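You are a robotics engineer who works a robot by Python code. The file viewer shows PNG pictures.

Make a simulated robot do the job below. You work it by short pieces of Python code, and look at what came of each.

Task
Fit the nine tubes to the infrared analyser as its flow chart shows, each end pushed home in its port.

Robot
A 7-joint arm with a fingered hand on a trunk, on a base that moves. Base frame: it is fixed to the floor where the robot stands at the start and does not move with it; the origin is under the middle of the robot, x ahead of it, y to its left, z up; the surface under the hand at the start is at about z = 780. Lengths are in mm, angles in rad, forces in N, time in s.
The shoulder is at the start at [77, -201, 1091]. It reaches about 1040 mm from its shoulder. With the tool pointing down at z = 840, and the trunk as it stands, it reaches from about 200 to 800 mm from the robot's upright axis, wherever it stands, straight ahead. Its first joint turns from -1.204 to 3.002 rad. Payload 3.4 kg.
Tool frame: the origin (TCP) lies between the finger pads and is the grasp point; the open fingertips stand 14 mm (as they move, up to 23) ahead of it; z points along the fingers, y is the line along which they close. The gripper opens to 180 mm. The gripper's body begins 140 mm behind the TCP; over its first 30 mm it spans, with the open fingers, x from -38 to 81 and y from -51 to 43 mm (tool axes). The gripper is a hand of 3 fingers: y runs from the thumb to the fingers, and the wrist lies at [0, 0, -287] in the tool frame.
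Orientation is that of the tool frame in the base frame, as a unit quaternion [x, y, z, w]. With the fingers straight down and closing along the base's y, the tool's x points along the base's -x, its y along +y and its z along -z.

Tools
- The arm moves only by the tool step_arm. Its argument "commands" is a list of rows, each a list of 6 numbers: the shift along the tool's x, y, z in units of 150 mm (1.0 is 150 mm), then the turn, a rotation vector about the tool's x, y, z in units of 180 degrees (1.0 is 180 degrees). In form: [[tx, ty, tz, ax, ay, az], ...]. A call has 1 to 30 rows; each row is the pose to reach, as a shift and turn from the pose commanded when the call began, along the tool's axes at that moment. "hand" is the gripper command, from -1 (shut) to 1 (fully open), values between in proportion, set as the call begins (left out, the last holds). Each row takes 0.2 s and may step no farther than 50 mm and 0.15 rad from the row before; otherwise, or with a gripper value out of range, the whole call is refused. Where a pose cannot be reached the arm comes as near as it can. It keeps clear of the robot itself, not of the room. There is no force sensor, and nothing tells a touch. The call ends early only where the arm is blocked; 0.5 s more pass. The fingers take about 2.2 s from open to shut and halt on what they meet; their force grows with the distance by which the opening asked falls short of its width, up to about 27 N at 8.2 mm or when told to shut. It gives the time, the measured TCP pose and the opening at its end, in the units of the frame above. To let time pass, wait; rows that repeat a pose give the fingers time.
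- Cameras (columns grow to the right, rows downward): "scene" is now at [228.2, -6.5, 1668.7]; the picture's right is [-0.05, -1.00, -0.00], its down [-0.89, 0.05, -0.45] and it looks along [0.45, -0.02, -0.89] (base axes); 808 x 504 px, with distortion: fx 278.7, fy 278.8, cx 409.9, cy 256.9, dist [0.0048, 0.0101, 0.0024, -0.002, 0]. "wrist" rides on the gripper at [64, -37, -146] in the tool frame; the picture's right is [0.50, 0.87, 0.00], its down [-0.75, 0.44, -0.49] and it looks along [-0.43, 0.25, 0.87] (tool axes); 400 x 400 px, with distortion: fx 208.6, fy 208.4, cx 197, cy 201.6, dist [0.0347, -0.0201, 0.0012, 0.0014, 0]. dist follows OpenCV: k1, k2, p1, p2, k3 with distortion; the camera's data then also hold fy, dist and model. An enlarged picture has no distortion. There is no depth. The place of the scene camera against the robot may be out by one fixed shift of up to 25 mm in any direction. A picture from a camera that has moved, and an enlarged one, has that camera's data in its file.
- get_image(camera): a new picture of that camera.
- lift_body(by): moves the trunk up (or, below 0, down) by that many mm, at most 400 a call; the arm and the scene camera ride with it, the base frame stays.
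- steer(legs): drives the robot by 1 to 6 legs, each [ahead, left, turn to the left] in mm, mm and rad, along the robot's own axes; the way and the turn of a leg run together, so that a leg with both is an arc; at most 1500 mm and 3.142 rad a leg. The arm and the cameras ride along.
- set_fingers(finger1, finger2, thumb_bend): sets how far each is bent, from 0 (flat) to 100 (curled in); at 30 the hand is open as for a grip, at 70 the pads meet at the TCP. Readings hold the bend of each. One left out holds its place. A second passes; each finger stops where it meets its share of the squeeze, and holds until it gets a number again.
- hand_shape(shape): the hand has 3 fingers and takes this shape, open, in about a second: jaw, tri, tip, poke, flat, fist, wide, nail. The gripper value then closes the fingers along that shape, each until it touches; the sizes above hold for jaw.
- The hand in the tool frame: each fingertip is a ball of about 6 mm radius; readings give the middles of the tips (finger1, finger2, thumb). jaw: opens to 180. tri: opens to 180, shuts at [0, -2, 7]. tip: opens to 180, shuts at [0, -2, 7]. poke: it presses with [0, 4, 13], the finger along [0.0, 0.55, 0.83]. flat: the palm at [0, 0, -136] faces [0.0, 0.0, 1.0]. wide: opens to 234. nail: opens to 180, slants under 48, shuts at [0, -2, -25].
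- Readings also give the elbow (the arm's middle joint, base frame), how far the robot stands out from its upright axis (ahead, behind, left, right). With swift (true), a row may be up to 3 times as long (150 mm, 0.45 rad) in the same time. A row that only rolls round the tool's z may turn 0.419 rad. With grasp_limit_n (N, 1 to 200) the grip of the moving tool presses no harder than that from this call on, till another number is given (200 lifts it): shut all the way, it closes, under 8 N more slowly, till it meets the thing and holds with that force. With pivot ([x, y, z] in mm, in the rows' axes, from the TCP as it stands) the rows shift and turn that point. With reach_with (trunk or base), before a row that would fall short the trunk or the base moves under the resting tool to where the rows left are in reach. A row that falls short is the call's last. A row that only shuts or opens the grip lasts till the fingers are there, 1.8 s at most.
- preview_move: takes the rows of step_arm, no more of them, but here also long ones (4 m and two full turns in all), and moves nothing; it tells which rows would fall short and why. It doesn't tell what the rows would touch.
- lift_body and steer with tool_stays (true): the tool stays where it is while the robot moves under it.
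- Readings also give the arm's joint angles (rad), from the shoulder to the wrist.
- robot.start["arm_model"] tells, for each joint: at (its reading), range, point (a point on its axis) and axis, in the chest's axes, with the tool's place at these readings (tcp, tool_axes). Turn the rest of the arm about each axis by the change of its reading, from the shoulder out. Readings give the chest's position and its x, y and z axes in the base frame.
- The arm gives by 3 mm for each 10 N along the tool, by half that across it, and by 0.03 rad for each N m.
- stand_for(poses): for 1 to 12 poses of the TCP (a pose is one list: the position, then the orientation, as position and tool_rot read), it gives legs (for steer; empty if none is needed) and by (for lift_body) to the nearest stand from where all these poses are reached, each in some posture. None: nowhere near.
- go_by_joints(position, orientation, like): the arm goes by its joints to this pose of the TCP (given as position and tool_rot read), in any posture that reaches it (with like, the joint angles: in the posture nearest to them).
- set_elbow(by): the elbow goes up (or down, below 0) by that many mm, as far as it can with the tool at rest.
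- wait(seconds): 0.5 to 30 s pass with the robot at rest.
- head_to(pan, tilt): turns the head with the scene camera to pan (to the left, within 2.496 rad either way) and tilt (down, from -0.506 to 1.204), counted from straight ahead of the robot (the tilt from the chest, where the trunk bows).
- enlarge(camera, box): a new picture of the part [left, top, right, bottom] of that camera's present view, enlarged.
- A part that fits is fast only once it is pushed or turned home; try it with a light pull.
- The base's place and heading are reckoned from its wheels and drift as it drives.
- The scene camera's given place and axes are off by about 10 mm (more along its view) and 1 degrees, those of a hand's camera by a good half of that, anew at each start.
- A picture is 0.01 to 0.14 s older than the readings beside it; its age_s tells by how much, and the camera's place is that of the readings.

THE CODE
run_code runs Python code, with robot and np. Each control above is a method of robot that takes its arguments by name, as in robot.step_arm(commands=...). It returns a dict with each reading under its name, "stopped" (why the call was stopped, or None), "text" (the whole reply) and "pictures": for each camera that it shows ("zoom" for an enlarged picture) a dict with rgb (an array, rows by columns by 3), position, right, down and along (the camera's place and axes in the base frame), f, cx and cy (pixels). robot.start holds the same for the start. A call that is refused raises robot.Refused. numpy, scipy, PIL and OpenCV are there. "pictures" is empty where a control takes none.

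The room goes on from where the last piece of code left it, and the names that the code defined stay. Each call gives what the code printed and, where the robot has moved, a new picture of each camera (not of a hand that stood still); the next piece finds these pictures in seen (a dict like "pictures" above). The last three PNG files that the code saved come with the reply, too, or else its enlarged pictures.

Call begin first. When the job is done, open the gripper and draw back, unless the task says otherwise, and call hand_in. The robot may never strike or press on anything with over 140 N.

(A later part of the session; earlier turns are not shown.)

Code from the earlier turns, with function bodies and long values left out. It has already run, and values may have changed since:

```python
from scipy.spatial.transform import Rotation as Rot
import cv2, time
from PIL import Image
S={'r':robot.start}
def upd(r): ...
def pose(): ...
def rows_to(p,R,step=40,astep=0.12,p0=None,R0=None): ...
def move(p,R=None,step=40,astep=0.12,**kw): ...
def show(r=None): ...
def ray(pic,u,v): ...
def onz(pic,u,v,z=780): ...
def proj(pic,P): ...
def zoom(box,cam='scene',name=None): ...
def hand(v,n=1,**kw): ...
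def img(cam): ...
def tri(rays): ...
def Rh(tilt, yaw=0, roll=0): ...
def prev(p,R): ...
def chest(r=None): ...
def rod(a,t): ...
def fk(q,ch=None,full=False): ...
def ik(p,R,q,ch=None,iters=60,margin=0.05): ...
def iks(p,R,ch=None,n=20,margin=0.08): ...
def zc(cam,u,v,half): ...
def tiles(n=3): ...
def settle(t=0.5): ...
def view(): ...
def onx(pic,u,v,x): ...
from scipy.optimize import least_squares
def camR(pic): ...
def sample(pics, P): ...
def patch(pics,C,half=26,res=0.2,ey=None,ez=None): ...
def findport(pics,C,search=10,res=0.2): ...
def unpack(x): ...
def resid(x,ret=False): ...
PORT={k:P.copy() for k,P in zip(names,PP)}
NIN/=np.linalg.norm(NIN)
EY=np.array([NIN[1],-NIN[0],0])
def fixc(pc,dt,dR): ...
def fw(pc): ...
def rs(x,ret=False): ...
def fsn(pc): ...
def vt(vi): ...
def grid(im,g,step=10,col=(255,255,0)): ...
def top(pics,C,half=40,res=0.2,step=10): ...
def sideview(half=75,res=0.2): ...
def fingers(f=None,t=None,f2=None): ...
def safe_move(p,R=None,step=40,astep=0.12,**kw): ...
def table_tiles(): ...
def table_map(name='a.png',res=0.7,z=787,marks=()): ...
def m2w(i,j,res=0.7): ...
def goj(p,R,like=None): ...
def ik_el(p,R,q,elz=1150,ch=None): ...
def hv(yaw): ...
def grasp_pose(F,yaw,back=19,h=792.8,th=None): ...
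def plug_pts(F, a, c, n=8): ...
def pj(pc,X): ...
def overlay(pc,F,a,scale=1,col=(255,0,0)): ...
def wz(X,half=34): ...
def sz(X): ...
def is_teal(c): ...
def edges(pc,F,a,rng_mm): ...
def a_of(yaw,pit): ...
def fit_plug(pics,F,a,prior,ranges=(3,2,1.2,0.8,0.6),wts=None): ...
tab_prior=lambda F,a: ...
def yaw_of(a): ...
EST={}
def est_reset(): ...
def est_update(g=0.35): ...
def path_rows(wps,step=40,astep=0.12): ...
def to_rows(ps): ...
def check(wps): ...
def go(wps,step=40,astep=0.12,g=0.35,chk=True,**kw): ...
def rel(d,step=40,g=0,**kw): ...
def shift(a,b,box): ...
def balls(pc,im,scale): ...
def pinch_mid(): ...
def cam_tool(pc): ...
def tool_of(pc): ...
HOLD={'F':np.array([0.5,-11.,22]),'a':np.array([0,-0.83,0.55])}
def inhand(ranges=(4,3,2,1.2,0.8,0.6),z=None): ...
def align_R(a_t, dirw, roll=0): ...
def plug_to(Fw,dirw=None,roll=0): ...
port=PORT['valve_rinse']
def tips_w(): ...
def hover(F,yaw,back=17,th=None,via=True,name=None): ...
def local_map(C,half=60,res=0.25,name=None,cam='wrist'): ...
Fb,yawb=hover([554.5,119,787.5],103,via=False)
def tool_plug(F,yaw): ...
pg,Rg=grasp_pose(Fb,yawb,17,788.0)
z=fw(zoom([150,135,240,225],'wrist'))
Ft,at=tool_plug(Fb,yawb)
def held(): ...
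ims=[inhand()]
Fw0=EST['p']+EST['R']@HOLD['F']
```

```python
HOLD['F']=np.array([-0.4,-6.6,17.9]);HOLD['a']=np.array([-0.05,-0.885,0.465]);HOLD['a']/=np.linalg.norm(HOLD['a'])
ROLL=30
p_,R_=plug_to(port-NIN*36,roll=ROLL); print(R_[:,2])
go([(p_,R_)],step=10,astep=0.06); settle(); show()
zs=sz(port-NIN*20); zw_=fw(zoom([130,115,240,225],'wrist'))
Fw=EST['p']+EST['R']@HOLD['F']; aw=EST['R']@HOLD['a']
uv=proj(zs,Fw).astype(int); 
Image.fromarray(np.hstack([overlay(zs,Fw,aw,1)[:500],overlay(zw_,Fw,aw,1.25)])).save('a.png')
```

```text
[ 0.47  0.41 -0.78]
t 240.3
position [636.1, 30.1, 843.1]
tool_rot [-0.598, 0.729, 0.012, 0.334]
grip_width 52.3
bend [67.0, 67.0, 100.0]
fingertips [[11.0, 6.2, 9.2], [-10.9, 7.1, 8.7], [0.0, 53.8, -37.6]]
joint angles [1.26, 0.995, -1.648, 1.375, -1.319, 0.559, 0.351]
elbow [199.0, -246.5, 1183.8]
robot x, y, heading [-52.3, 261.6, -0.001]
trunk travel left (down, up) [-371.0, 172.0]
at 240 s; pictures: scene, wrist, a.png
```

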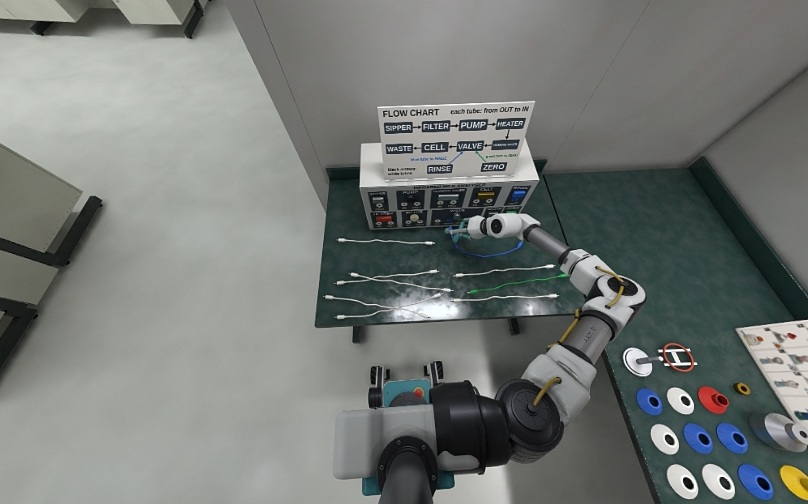

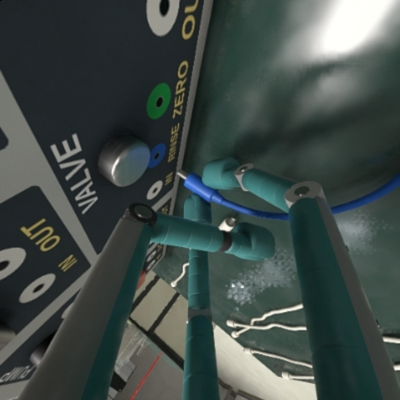

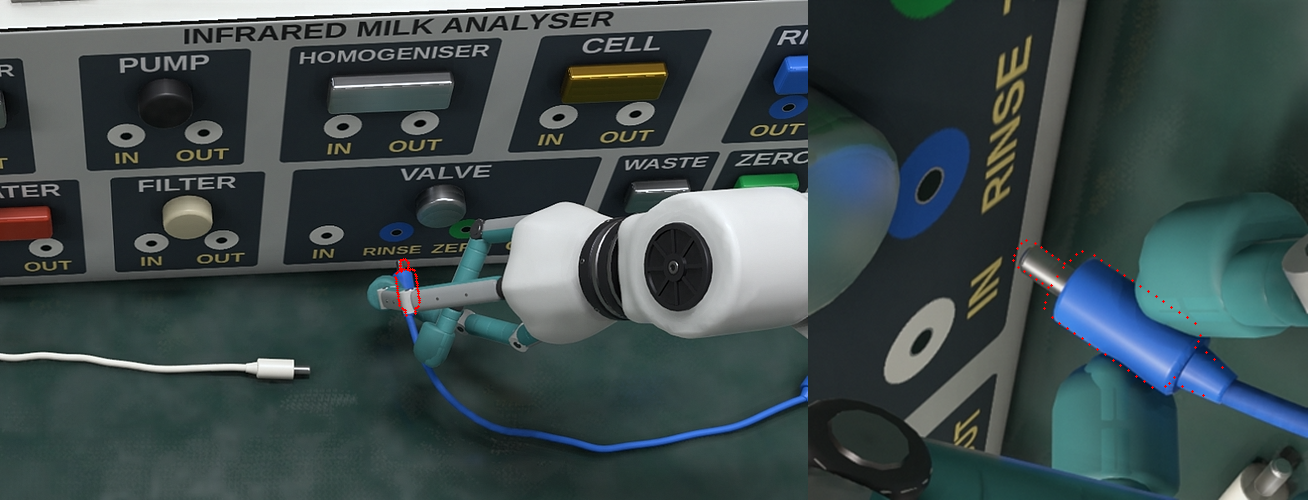

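```python
FILLED=set()
def apply_corr(pc,x,piv):
    Rr=Rot.from_rotvec(x[3:]).as_matrix(); q={k:v for k,v in pc.items()}
    q['position']=piv+Rr@(pc['position']-piv)+x[:3]
    for a in('right','down','along'): q[a]=Rr@pc[a]
    return q
def register(pics,piv,sp,sr,search=4,maxd=260,thr=0.72):
    ob=[]
    for k,C in PORT.items():
        if k in FILLED or np.linalg.norm(C-piv)>maxd: continue
        for pc in pics:
            X=(C-pc['position'])@camR(pc)
            if X[2]<30: continue
            uv=pj(pc,C)[0];h,w=pc['rgb'].shape[:2]
            if not(10<uv[0]<w-10 and 10<uv[1]<h-10): continue
            P,sc,_=findport([pc],C,search,0.25)
            if P is not None and sc>thr: ob.append((k,pc,pj(pc,P)[0],X[2]/pc['f'])); break
    def res(x,ret=False):
        e=[(pj(apply_corr(pc,x,piv),PORT[k])[0]-uv)*s for k,pc,uv,s in ob]
        return np.array(e) if ret else np.r_[np.ravel(e)/0.12,x[:3]/sp,x[3:]/sr]
    if not ob: return pics,np.zeros(6),'no ports'
    x=least_squares(res,np.zeros(6),loss='soft_l1',x_scale=[1,1,1,.003,.003,.003]).x
    return [apply_corr(pc,x,piv) for pc in pics],x,'%d ports rms %.2f corr %s'%(len(ob),res(x,True).std(),x[:3])
def crop(im,uv,h):
    u,v=int(uv[0]),int(uv[1]); im=cv2.copyMakeBorder(im,h,h,h,h,cv2.BORDER_CONSTANT); return im[v:v+2*h,u:u+2*h]
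def pov(pc,F,a,half_mm=32,size=500,C=None,draw=True):
    C=F if C is None else C
    s=size/2/(half_mm*pc['f']/np.linalg.norm(C-pc['position'])); uv=pj(pc,C)[0]
    M=np.array([[s,0,size/2-s*uv[0]],[0,s,size/2-s*uv[1]]]); im=cv2.warpAffine(pc['rgb'],M,(size,size),flags=cv2.INTER_CUBIC)
    if draw:
        for u,v in pj(pc,plug_pts(F,a,pc['position'])[0]): cv2.circle(im,(int(round(s*u+M[0,2])),int(round(s*v+M[1,2]))),1,(255,0,0),-1)
    return im
HOLD['pin']=None
def measure(key,ranges=(2.5,1.6,1.0,0.7,0.5),verbose=True,use_scene=True,reg=True):
    port=PORT[key]; w0=fw(img('wrist')); p,R=tool_of(w0)
    Fw=p+R@HOLD['F']; uv=proj(w0,Fw-R@HOLD['a']*8)
    zf=fw(zc('wrist',uv[0],uv[1],40)); zwide=fw(zoom([70,70,270,270],'wrist'))
    (zf,zwide),xw,tw=register([zf,zwide],port,1.0,0.0025,maxd=130) if reg else ((zf,zwide),0,'')
    p,R=tool_of(zf); pics=[zf]; ts=''
    if use_scene:
        zs=sz(port+[-15,0,20]); (zs,),xs_,ts=register([zs],port,3,0.002,search=5); pics.append(zs)
    m=p+R@pinch_mid(); F0=p+R@HOLD['F']; a0=R@HOLD['a']
    def pr(F,a):
        d=m-F; d=R.T@(d-a*(d@a))-HOLD.get('off',np.array([0,-0.5,-0.9])); return np.r_[d/np.array([0.5,0.7,0.7]),(a-a0)/0.08]
    F,a,qq=fit_plug(pics,F0,a0,pr,ranges,wts=[1,0.7][:len(pics)])
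    HOLD['F'],HOLD['a']=R.T@(F-p),R.T@a
    tip=F+a*11; B=np.c_[NIN,-EY,[0,0,1]]; e=B.T@(tip-port); ang=np.degrees((B.T@a)[1:]); d=m-F
    if verbose: print('tip-port (in,left,up)',e,'ang(left,up)',ang,qq,'back %.1f'%(-d@a),'off',R.T@(d-a*(d@a)),'|',tw,'|',ts)
    S['mim']=np.hstack([pov(pc,F,a) for pc in pics]); S['m']=dict(F=F,a=a,p=p,R=R,e=e,ang=ang,pics=pics,qq=qq)
    return e,ang
for i in range(2): e,ang=measure('valve_rinse'); print(HOLD['F'],HOLD['a'])
Image.fromarray(S['mim']).save('a.png')
```

```text
tip-port (in,left,up) [-25.69  -0.24   0.84] ang(left,up) [0.42 0.11] [(53, 53), (37, 44)] back 15.7 off [-0.4  -0.98 -1.9 ] | 3 ports rms 0.01 corr [ 1.03 -0.19  0.27] | 11 ports rms 0.04 corr [ 0.12 -2.09 -0.33]
[-0.42 -6.21 18.17] [-0.06 -0.88  0.47]
tip-port (in,left,up) [-25.69  -0.17   0.78] ang(left,up) [0.52 0.04] [(53, 53), (35, 45)] back 15.7 off [-0.39 -1.01 -1.94] | 3 ports rms 0.01 corr [ 1.02 -0.2   0.28] | 11 ports rms 0.04 corr [ 0.11 -2.09 -0.33]
[-0.45 -6.18 18.25] [-0.06 -0.88  0.47]
at 240 s; pictures: a.png
```

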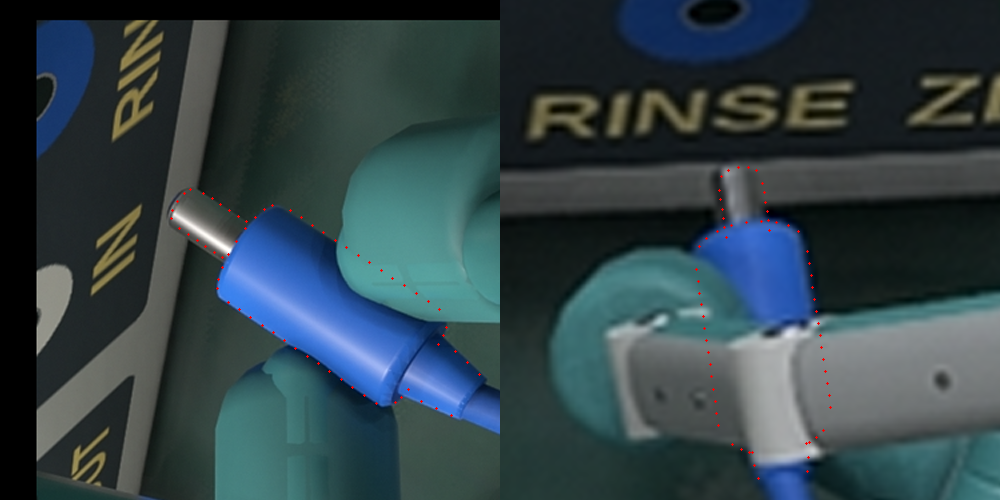

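```python
BP=np.c_[NIN,-EY,[0,0,1]]
def servo(key,depth,fix_ang=True,step=5,lat=1.0):
    m=S['m']; tip=m['F']+m['a']*11; tgt=PORT[key]+NIN*depth
    d=tgt-tip; d=NIN*(d@NIN)+lat*(d-NIN*(d@NIN))
    dR=Rot.from_rotvec(np.cross(m['a'],NIN)*(1 if fix_ang else 0)).as_matrix()
    tipE=EST['p']+EST['R']@(HOLD['F']+11*HOLD['a'])
    go([(tipE+d+dR@(EST['p']-tipE),dR@EST['R'])],step=step,astep=0.04,g=0,chk=False); settle()
ims=[]
servo('valve_rinse',-4); measure('valve_rinse'); ims.append(S['mim'])
servo('valve_rinse',-1.5); measure('valve_rinse'); ims.append(S['mim'])
Image.fromarray(np.vstack(ims)).save('a.png')
```

```text
tip-port (in,left,up) [-3.55 -0.17  0.28] ang(left,up) [-0.22  0.41] [(50, 51), (34, 43)] back 15.6 off [-0.43 -0.93 -1.83] | 2 ports rms 0.02 corr [ 0.12  0.16 -0.14] | 11 ports rms 0.04 corr [ 0.1  -2.07 -0.37]
tip-port (in,left,up) [-1.57  0.07  0.33] ang(left,up) [0.03 0.85] [(47, 48), (32, 41)] back 15.5 off [-0.55 -1.03 -2.13] | 2 ports rms 0.01 corr [-0.09 -0.83 -0.7 ] | 10 ports rms 0.04 corr [ 0.04 -2.06 -0.39]
at 244 s; pictures: scene, wrist, a.png
```

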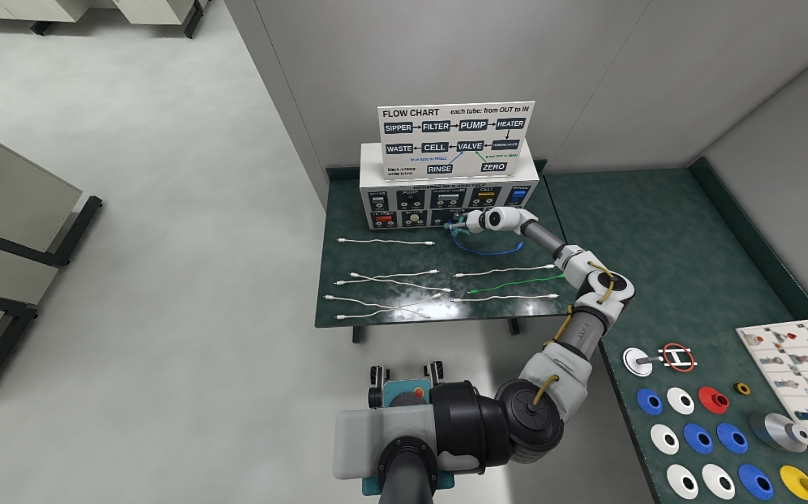

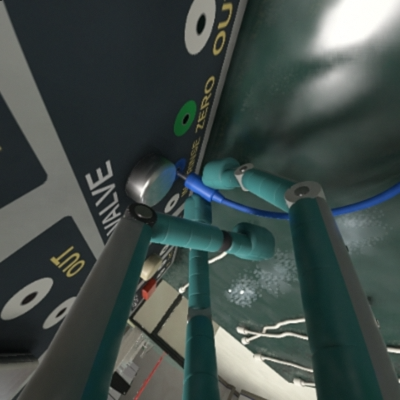

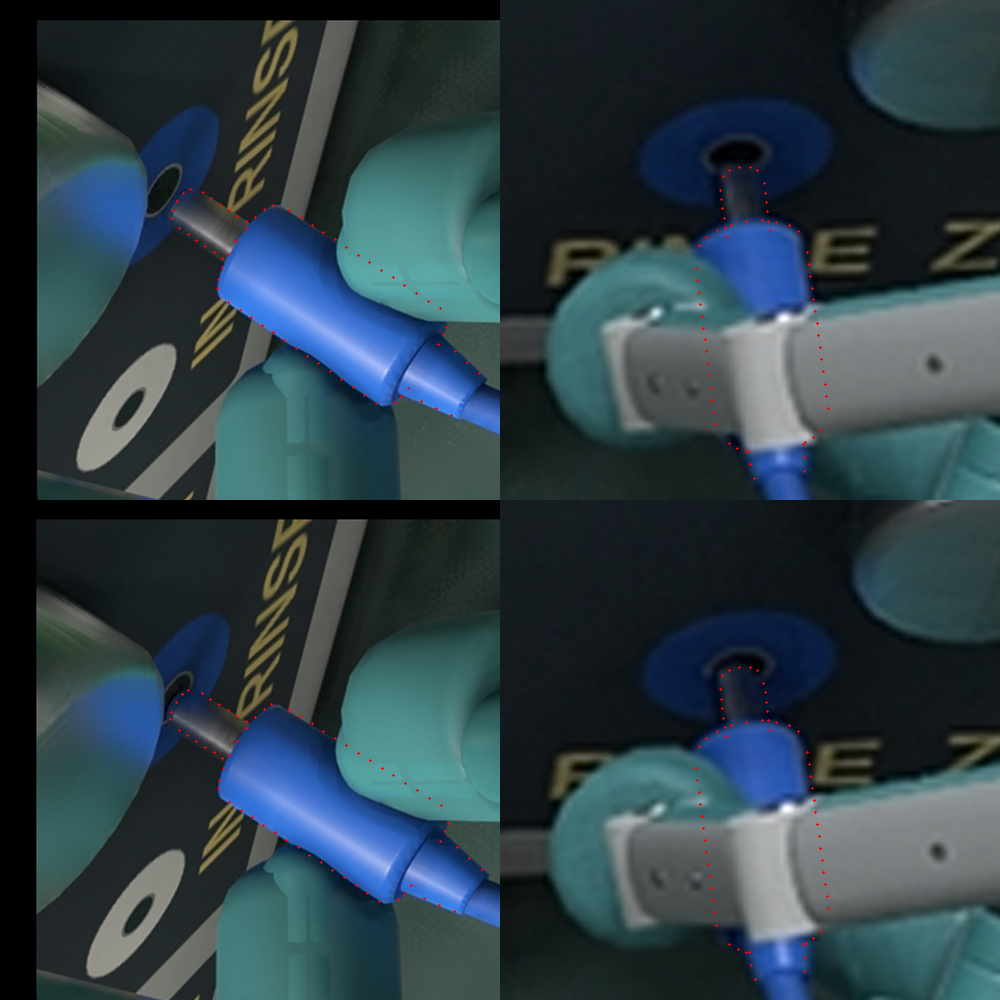

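```python
ims=[];F00=HOLD['F'].copy()
servo('valve_rinse',1.5,step=1.5); 
for i in range(4):
    e,ang=measure('valve_rinse'); ims.append(S['mim']); print('   slip',HOLD['F']-F00,S['r']['fingertips'][:2])
    if np.linalg.norm(HOLD['F']-F00)>2 or i==3: break
    rel(NIN*3,step=1.5); settle()
while len(ims)%2: ims.append(ims[0]*0)
Image.fromarray(np.vstack([np.hstack(ims[i:i+2]) for i in range(0,len(ims),2)])).save('a.png')
```

```text
tip-port (in,left,up) [ 0.25 -0.01  0.34] ang(left,up) [0.11 3.16] [(36, 37), (25, 35)] back 15.5 off [-0.36 -1.05 -2.43] | 2 ports rms 0.01 corr [ 0.68 -0.46 -0.93] | 11 ports rms 0.07 corr [ 0.28 -2.1  -0.91]
   slip [ 0.11  0.81 -0.08] [[11.0, 6.2, 9.2], [-9.5, 9.3, 9.2]]
tip-port (in,left,up) [ 0.37 -0.07  0.36] ang(left,up) [-1.4  6.1] [(31, 33), (25, 35)] back 16.5 off [-0.18 -0.79 -2.15] | 2 ports rms 0.02 corr [ 0.66  0.19 -1.48] | 11 ports rms 0.07 corr [ 0.24 -2.01 -0.49]
   slip [ 0.24  1.76 -0.99] [[11.4, 9.2, 9.0], [-9.0, 11.2, 9.2]]
at 250 s; pictures: scene, wrist, a.png
```

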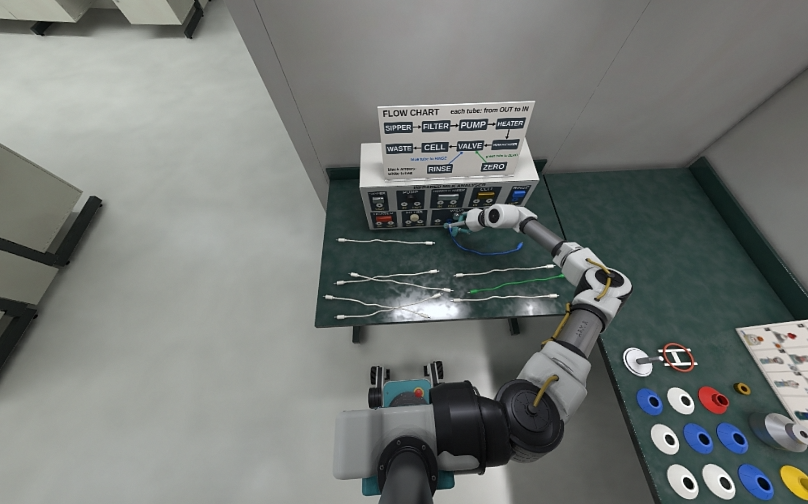

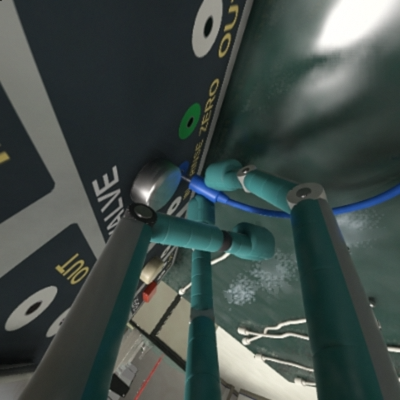

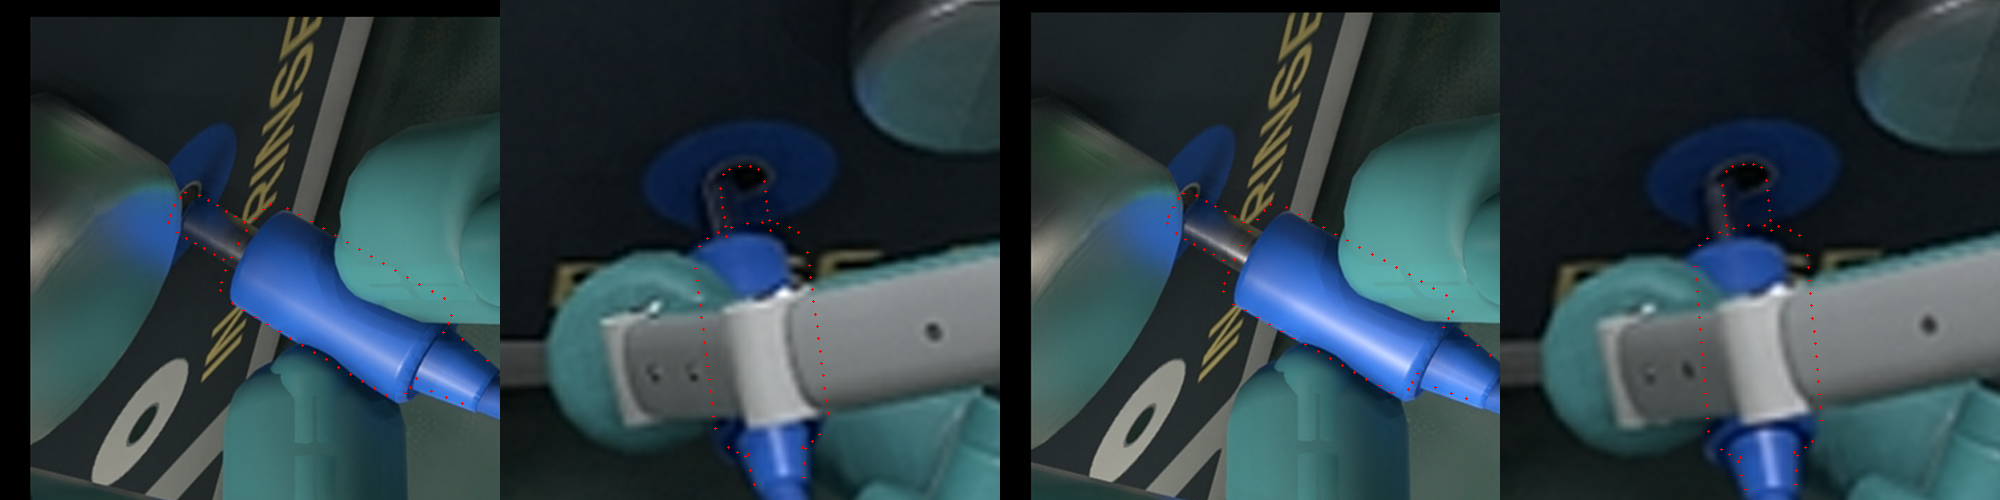

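```python
ims=[]
HOLD['F']=HOLD['F']+np.array([-1.5,1.5,-0.5]); HOLD['a']=np.array([-0.16,-0.87,0.46]);HOLD['a']/=np.linalg.norm(HOLD['a'])
measure('valve_rinse',ranges=(3,2.5,1.6,1.0,0.7,0.5)); ims.append(S['mim']); print(HOLD)
m=S['m']; big=np.hstack([pov(pc,m['F'],m['a'],14,500,PORT['valve_rinse']-NIN*4,False) for pc in m['pics']]); ims.append(big)
rel(-NIN*9,step=3); settle(); print(S['r']['fingertips'])
HOLD['F']=F00.copy(); HOLD['a']=np.array([-0.08,-0.88,0.47]);HOLD['a']/=np.linalg.norm(HOLD['a'])
measure('valve_rinse',ranges=(3,2.5,1.6,1.0,0.7,0.5)); ims.append(S['mim']); print(HOLD)
Image.fromarray(np.vstack(ims)).save('a.png')
```

```text
tip-port (in,left,up) [-0.85  1.76 -1.41] ang(left,up) [0.6  3.86] [(43, 44), (37, 42)] back 15.2 off [ 0.27 -1.32 -2.95] | 2 ports rms 0.02 corr [ 0.67  0.2  -1.5 ] | 11 ports rms 0.07 corr [ 0.24 -2.02 -0.49]
{'F': array([-0.71, -2.34, 18.12]), 'a': array([-0.11, -0.91,  0.4 ]), 'pin': None}
[[10.6, 6.9, 8.7], [-11.4, 8.2, 9.1], [0.0, 53.8, -37.6]]
tip-port (in,left,up) [-6.53  1.97 -0.3 ] ang(left,up) [1.93 3.02] [(46, 47), (32, 40)] back 15.0 off [-1.03 -1.39 -3.25] | 2 ports rms 0.01 corr [ 0.38 -0.39 -0.38] | 11 ports rms 0.03 corr [ 0.26 -2.07 -0.83]
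{'F': array([-1.19, -4.57, 18.51]), 'a': array([-0.12, -0.9 ,  0.42]), 'pin': None}
at 252 s; pictures: scene, wrist, a.png
```

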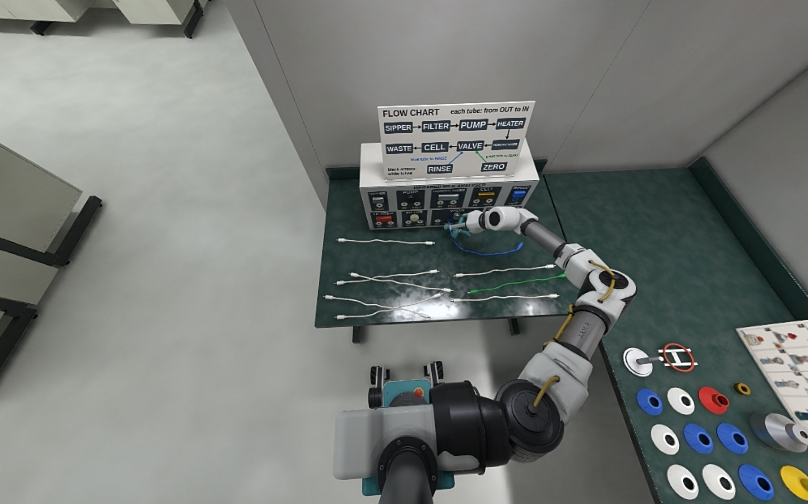

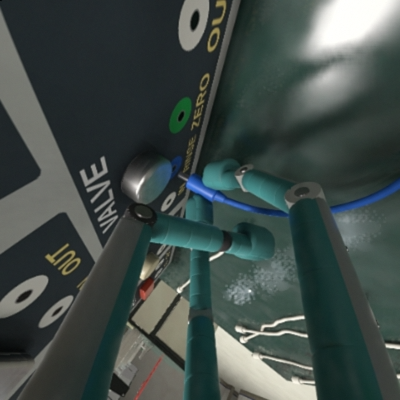

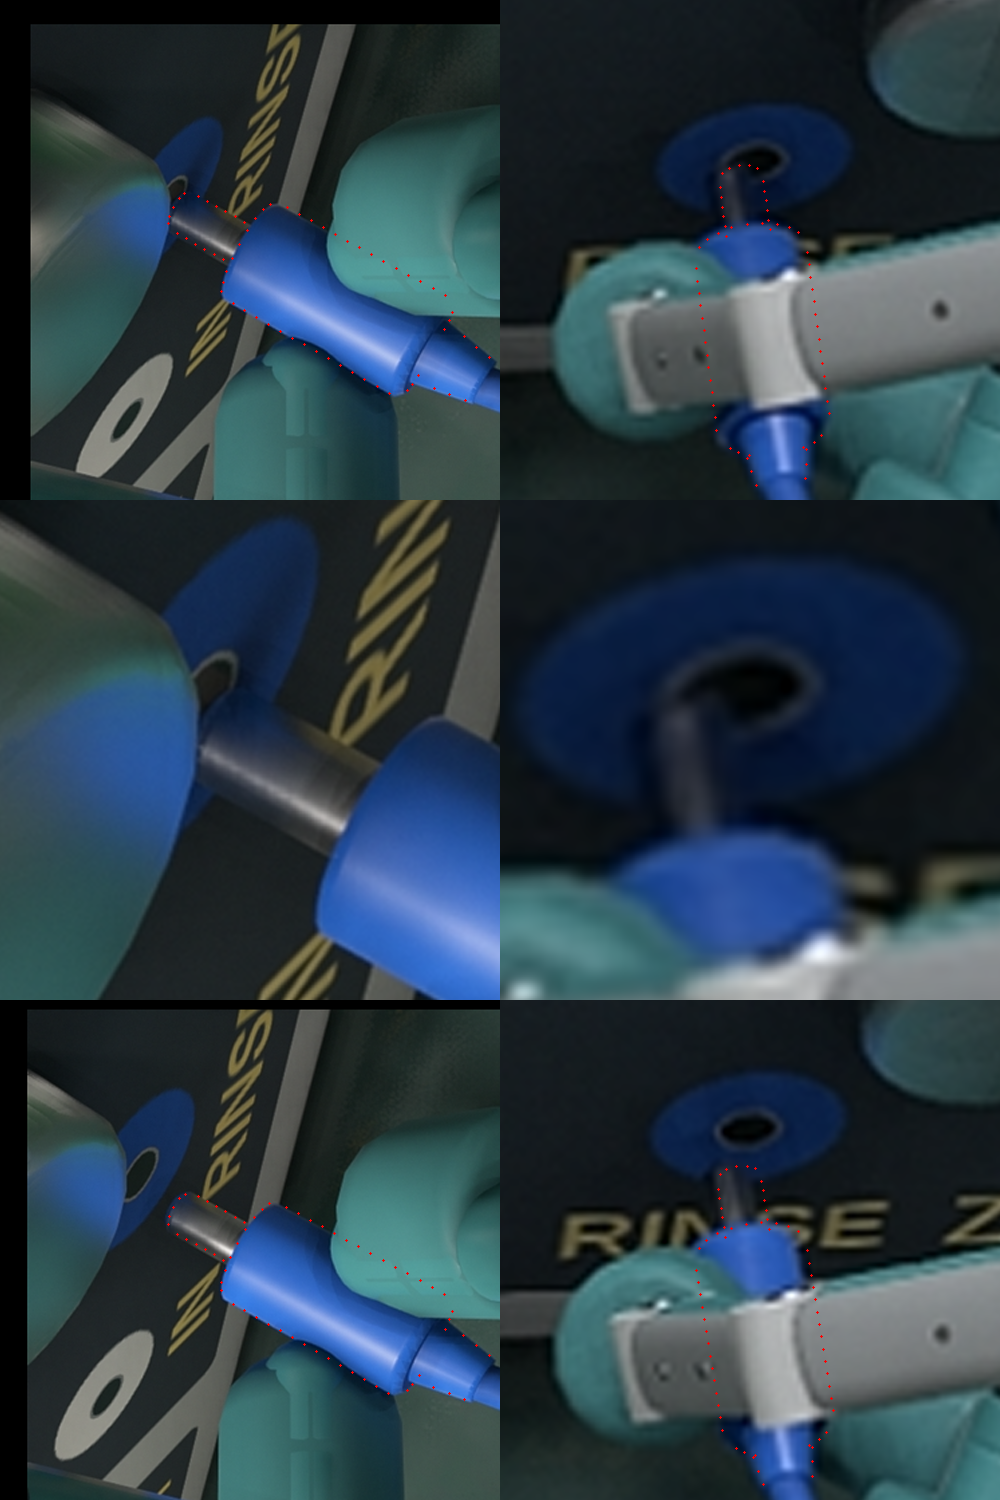

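```python
HOLD['off']=np.array([-0.5,-1.2,-2.6])
def close_view(key):
    m=S['m']; return np.hstack([pov(pc,m['F'],m['a'],16,400,PORT[key]-NIN*7,True) for pc in m['pics']])
ims=[]
for dp in (-4,-2.5,-1.6,-0.8,0,0.8):
    servo('valve_rinse',dp,fix_ang=dp<-3); e,ang=measure('valve_rinse'); print('   ',dp,HOLD['F'],S['r']['fingertips'][:2]); ims.append(close_view('valve_rinse'))
Image.fromarray(np.vstack([np.hstack(ims[i:i+2]) for i in range(0,len(ims),2)])).save('a.png')
```

```text
tip-port (in,left,up) [-4.22 -0.02 -0.47] ang(left,up) [ 0.26 -0.08] [(41, 42), (34, 40)] back 15.2 off [-0.84 -1.65 -3.76] | 2 ports rms 0.02 corr [ 0.18 -0.47 -1.21] | 11 ports rms 0.04 corr [ 0.28 -2.13 -0.81]
    -4 [-1.46 -4.46 19.09] [[10.6, 6.9, 8.7], [-11.4, 8.2, 9.1]]
tip-port (in,left,up) [-2.89 -0.1  -0.16] ang(left,up) [0.35 0.12] [(41, 41), (37, 40)] back 15.2 off [-0.87 -1.61 -3.68] | 2 ports rms 0.00 corr [ 0.13  0.11 -0.05] | 11 ports rms 0.03 corr [ 0.22 -2.03 -0.91]
    -2.5 [-1.45 -4.49 18.99] [[10.6, 6.9, 8.7], [-11.4, 8.2, 9.1]]
tip-port (in,left,up) [-0.83  0.2   0.45] ang(left,up) [0.2  0.54] [(41, 41), (34, 40)] back 15.1 off [-0.97 -1.44 -3.43] | 2 ports rms 0.02 corr [ 0.08  0.06 -1.25] | 10 ports rms 0.03 corr [ 0.29 -2.12 -0.83]
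    -1.6 [-1.34 -4.6  18.58] [[10.6, 6.9, 8.7], [-11.4, 8.2, 9.1]]
tip-port (in,left,up) [-1.65  0.35 -0.49] ang(left,up) [0.33 0.25] [(40, 41), (36, 41)] back 15.2 off [-0.86 -1.62 -3.74] | 2 ports rms 0.01 corr [-1.12  0.75 -0.07] | 11 ports rms 0.06 corr [ 0.21 -2.1  -0.93]
    -0.8 [-1.49 -4.5  19.03] [[10.6, 6.9, 8.7], [-11.4, 8.2, 9.1]]
tip-port (in,left,up) [ 0.56 -0.39  0.5 ] ang(left,up) [-0.2   1.59] [(36, 37), (32, 41)] back 16.0 off [-0.32 -1.63 -3.84] | 2 ports rms 0.02 corr [-0.17  1.31 -0.19] | 9 ports rms 0.03 corr [ 0.2  -2.05 -0.78]
    0 [-1.62 -4.49 19.37] [[10.6, 6.9, 8.7], [-10.3, 9.9, 9.7]]
tip-port (in,left,up) [ 1.31 -1.2   1.11] ang(left,up) [-3.98  5.21] [(41, 41), (38, 40)] back 16.0 off [-0.46 -1.41 -4.36] | 2 ports rms 0.03 corr [-0.25  0.16 -1.68] | 9 ports rms 0.03 corr [ 0.25 -2.02 -0.77]
    0.8 [-1.06 -5.33 18.63] [[10.6, 6.9, 8.7], [-10.3, 9.9, 9.7]]
at 260 s; pictures: scene, wrist, a.png
```

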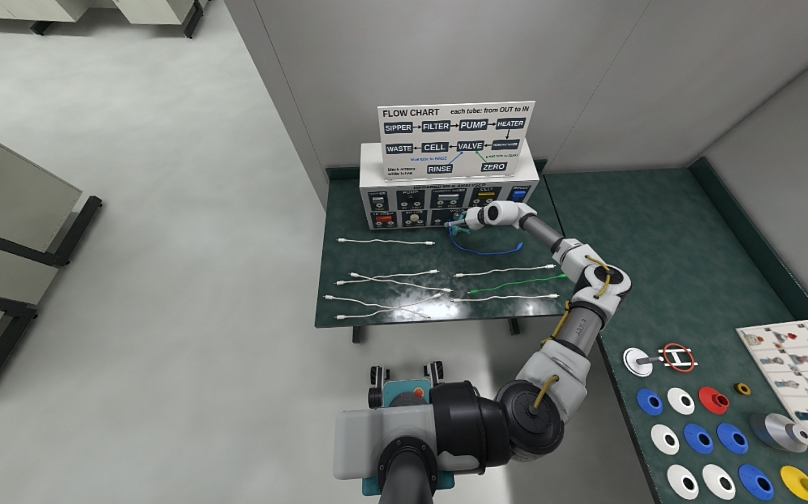

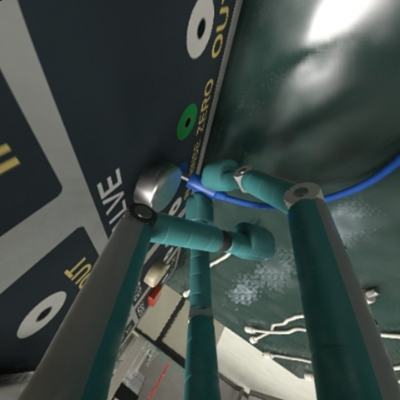

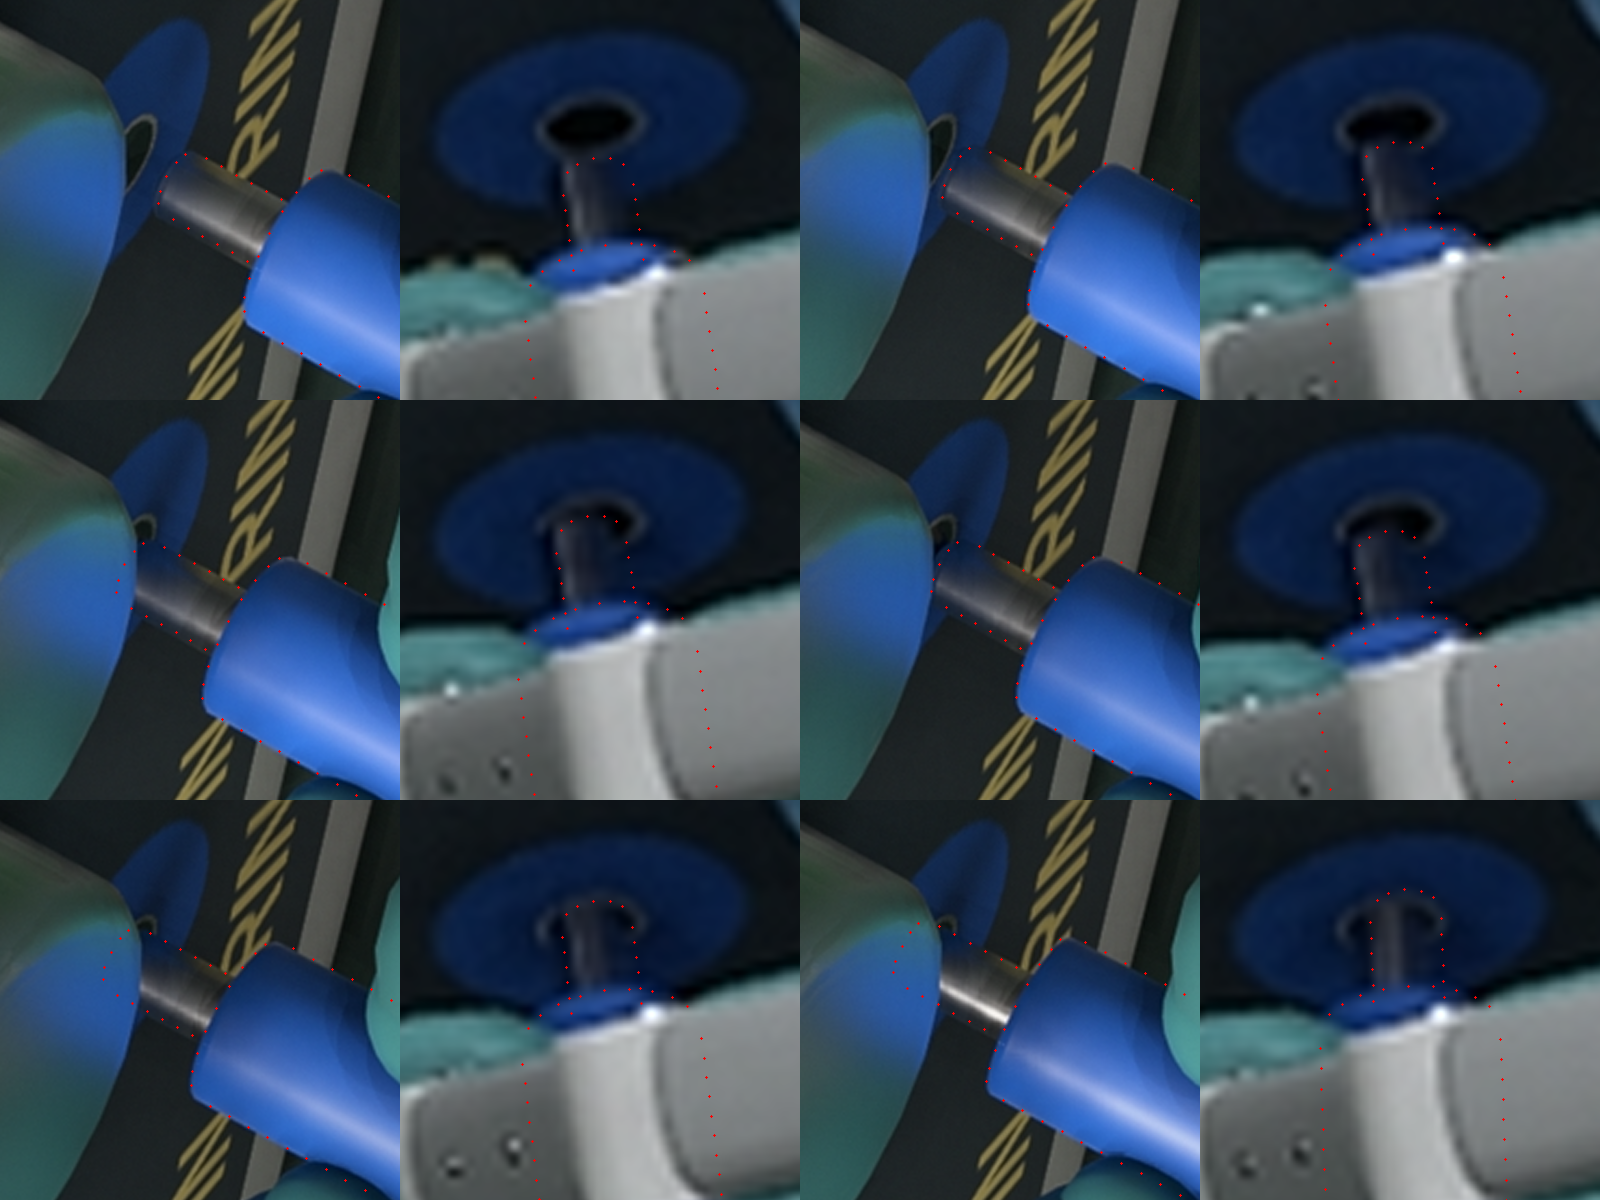

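```python
def wide_view(key):
    m=S['m']; return np.hstack([pov(pc,m['F'],m['a'],26,400,PORT[key]-NIN*16,True) for pc in m['pics']])
def sheet(ims,n=2,name='a.png'):
    ims=list(ims)
    while len(ims)%n and len(ims)>n: ims.append(ims[0]*0)
    Image.fromarray(np.vstack([np.hstack(ims[i:i+n]) for i in range(0,len(ims),n)])).save(name)
ims=[];last=S['m']['e'][0]
for i in range(3):
    rel(NIN*2,step=1); settle(); e,ang=measure('valve_rinse',ranges=(3,2.5,1.6,1.0,0.7,0.5)); print('   ',HOLD['F'],S['r']['fingertips'][:2]); ims.append(wide_view('valve_rinse'))
    if np.abs(ang).max()>10: break
sheet(ims)
```

```text
tip-port (in,left,up) [ 3.43 -1.42  1.08] ang(left,up) [-4.28  6.33] [(27, 30), (19, 39)] back 14.4 off [-0.84 -1.57 -5.34] | 2 ports rms 0.02 corr [-0.11 -0.61  0.19] | 9 ports rms 0.03 corr [ 0.17 -2.04 -0.81]
    [-0.92 -5.28 18.8 ] [[8.4, 7.0, 8.9], [-8.8, 6.6, 9.5]]
tip-port (in,left,up) [ 5.4 -2.7  1.1] ang(left,up) [-4.27  6.31] [(11, 13), (18, 38)] back 15.6 off [-1.07 -1.53 -5.28] | 2 ports rms 0.01 corr [-0.13  0.21 -0.12] | 9 ports rms 0.03 corr [ 0.28 -2.05 -0.83]
    [-0.92 -5.28 18.8 ] [[8.4, 7.0, 8.9], [-9.0, 9.0, 8.9]]
tip-port (in,left,up) [ 6.7  -2.31  0.89] ang(left,up) [-4.26  6.19] [(17, 19), (21, 38)] back 16.3 off [-0.8  -1.44 -4.92] | 2 ports rms 0.02 corr [-0.28  0.18 -0.73] | 9 ports rms 0.03 corr [ 0.17 -2.09 -0.78]
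    [-0.92 -5.28 18.8 ] [[8.6, 7.9, 8.7], [-8.5, 9.6, 9.4]]
at 265 s; pictures: scene, wrist, a.png
```

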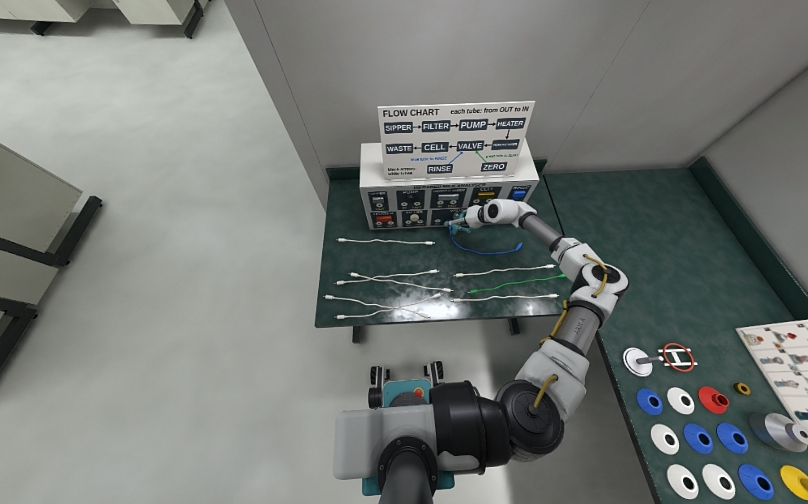

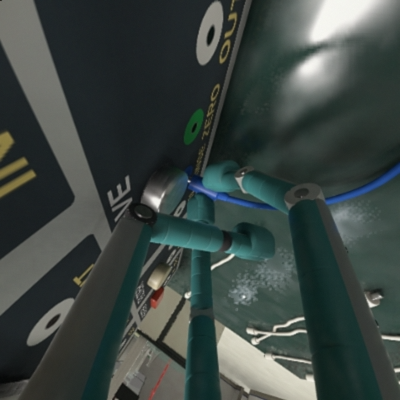

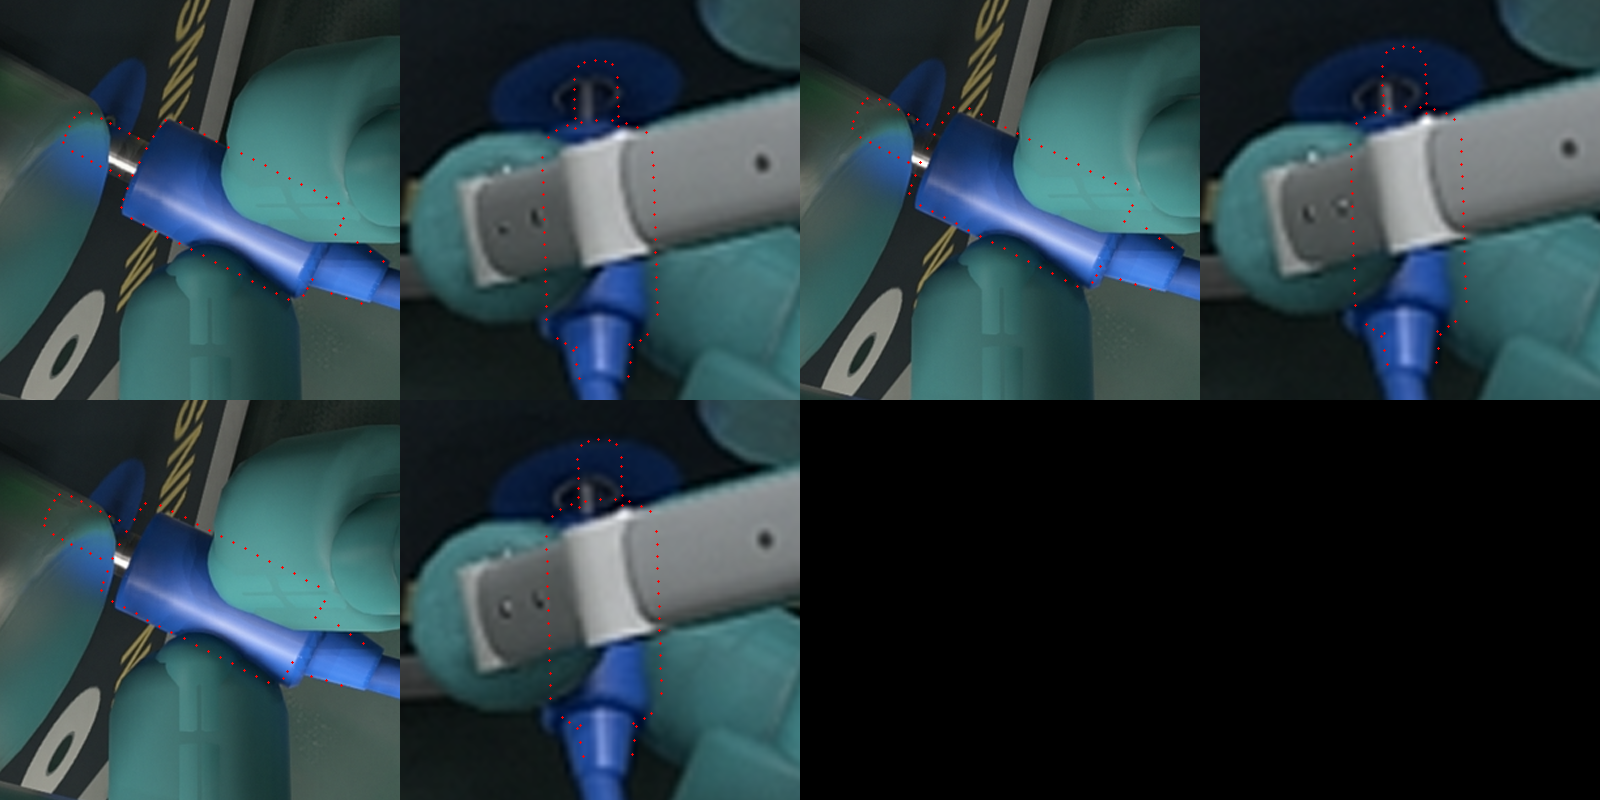

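```python
fingers(64.5); settle(); print(S['r']['fingertips'])
def look_port(key,ranges=(4,3,2,1.2,0.8,0.5),depth=5,half=45):
    port=PORT[key]; zf=wz(port-NIN*18,half); zwide=fw(zoom([70,70,270,270],'wrist'))
    (zf,zwide),xw,tw=register([zf,zwide],port,1.0,0.0025,maxd=130)
    zs=sz(port+[-15,0,20]); (zs,),xs_,ts=register([zs],port,3,0.002,search=5)
    def pr(F,a):
        X=F-a*((F-port)@NIN)/(a@NIN)-port; return np.r_[X/0.7,(a-NIN)/0.12]
    best=None
    for dp in np.atleast_1d(depth):
        F,a,qq=fit_plug([zf,zs],port+NIN*(dp-11),NIN,pr,ranges,wts=[1,0.7])
        if best is None or qq[0][0]+qq[1][0]>best[2][0][0]+best[2][1][0]: best=(F,a,qq)
    F,a,qq=best; p,R=tool_of(zf)
    S['m']=dict(F=F,a=a,p=p,R=R,pics=[zf,zs],qq=qq,gap=(port-F)@NIN)
    print('front gap %.2f'%((port-F)@NIN),'F off',(BP.T@(F-port))[1:],'ang',np.degrees((BP.T@a)[1:]),qq,'|',tw,'|',ts)
    return wide_view(key)
sheet([look_port('valve_rinse',depth=[3,6])])
```

```text
[[17.1, 9.7, 6.3], [-17.3, 11.4, 6.7], [0.0, 53.8, -37.6]]
front gap 5.80 F off [ 0.82 -2.17] ang [2.51 8.65] [(45, 45), (39, 46)] | 2 ports rms 0.02 corr [ 1.05  0.96 -0.13] | 9 ports rms 0.03 corr [ 0.3  -2.07 -0.77]
at 267 s; pictures: scene, wrist, a.png
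```

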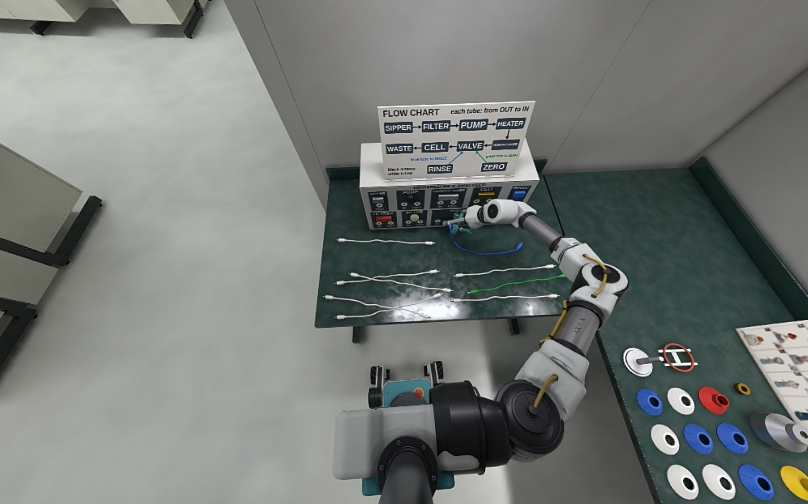

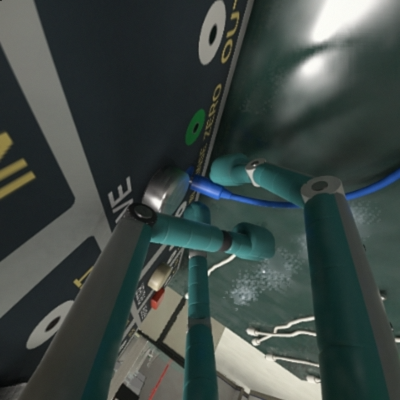

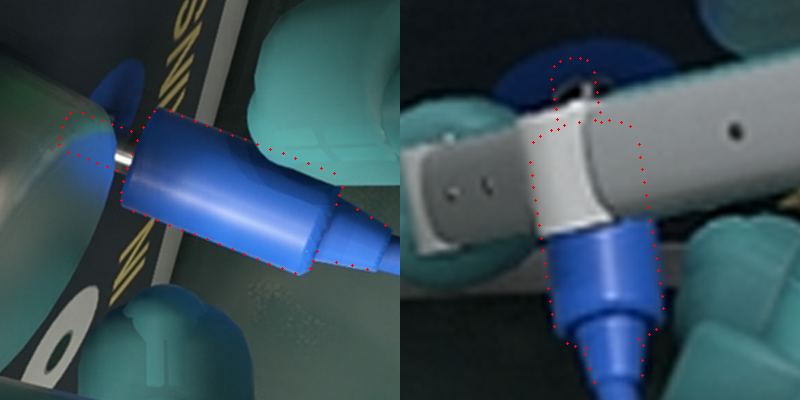

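```python
C0=np.array([0,7.5,7.0])  # unloaded middle of the two balls at first touch
def regrip_pos(back=17,below=0.3):
    m=S['m']; tgt=m['F']-m['a']*back; upv=-m['R'][:,2]-m['a']*(-m['R'][:,2]@m['a']); upv/=np.linalg.norm(upv)
    d=tgt-upv*below-(m['p']+m['R']@C0); return d
d=regrip_pos(); print(d); rel(d,step=3); settle(); ims=[look_port('valve_rinse',depth=5)]
d=regrip_pos(); print(d)
if np.linalg.norm(d)>0.8: rel(d,step=3); settle(); ims.append(look_port('valve_rinse',depth=5)); print(regrip_pos())
rel([0,0,0],grasp_limit_n=18); fingers(69.5); settle(); print(S['r']['bend'],S['r']['fingertips'])
ims.append(look_port('valve_rinse',depth=5))
def grip_info():
    m=S['m']; d=m['p']+m['R']@pinch_mid()-m['F']; o=m['R'].T@(d-m['a']*(d@m['a'])); print('   back %.1f'%(-d@m['a']),'off',o,S['r']['fingertips'][:2])
grip_info(); sheet(ims)
```

```text
[-3.32  2.52 -9.09]
front gap 6.03 F off [-1.47 -1.1 ] ang [-2.5   9.62] [(46, 50), (30, 44)] | 1 ports rms 0.00 corr [-0.29 -0.23 -0.34] | 10 ports rms 0.03 corr [ 0.22 -1.97 -0.88]
[ 0.56 -0.84  0.11]
front gap 6.17 F off [-1.62 -1.12] ang [-3.45  7.63] [(34, 38), (36, 42)] | 1 ports rms 0.01 corr [-0.38 -0.78 -0.88] | 9 ports rms 0.03 corr [ 0.23 -1.97 -0.78]
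[-1.06  0.25  0.62]
[68.0, 67.0, 100.0] [[9.9, 5.1, 8.9], [-11.1, 5.2, 9.3], [0.0, 53.8, -37.6]]
front gap 5.45 F off [ 0.69 -2.06] ang [3.74 7.07] [(42, 44), (44, 48)] | 1 ports rms 0.00 corr [-1.25  0.21 -0.28] | 9 ports rms 0.03 corr [ 0.21 -2.11 -0.87]
   back 14.9 off [0.13 0.29 0.86] [[9.9, 5.1, 8.9], [-11.1, 5.2, 9.3]]
at 271 s; pictures: scene, wrist, a.png
```

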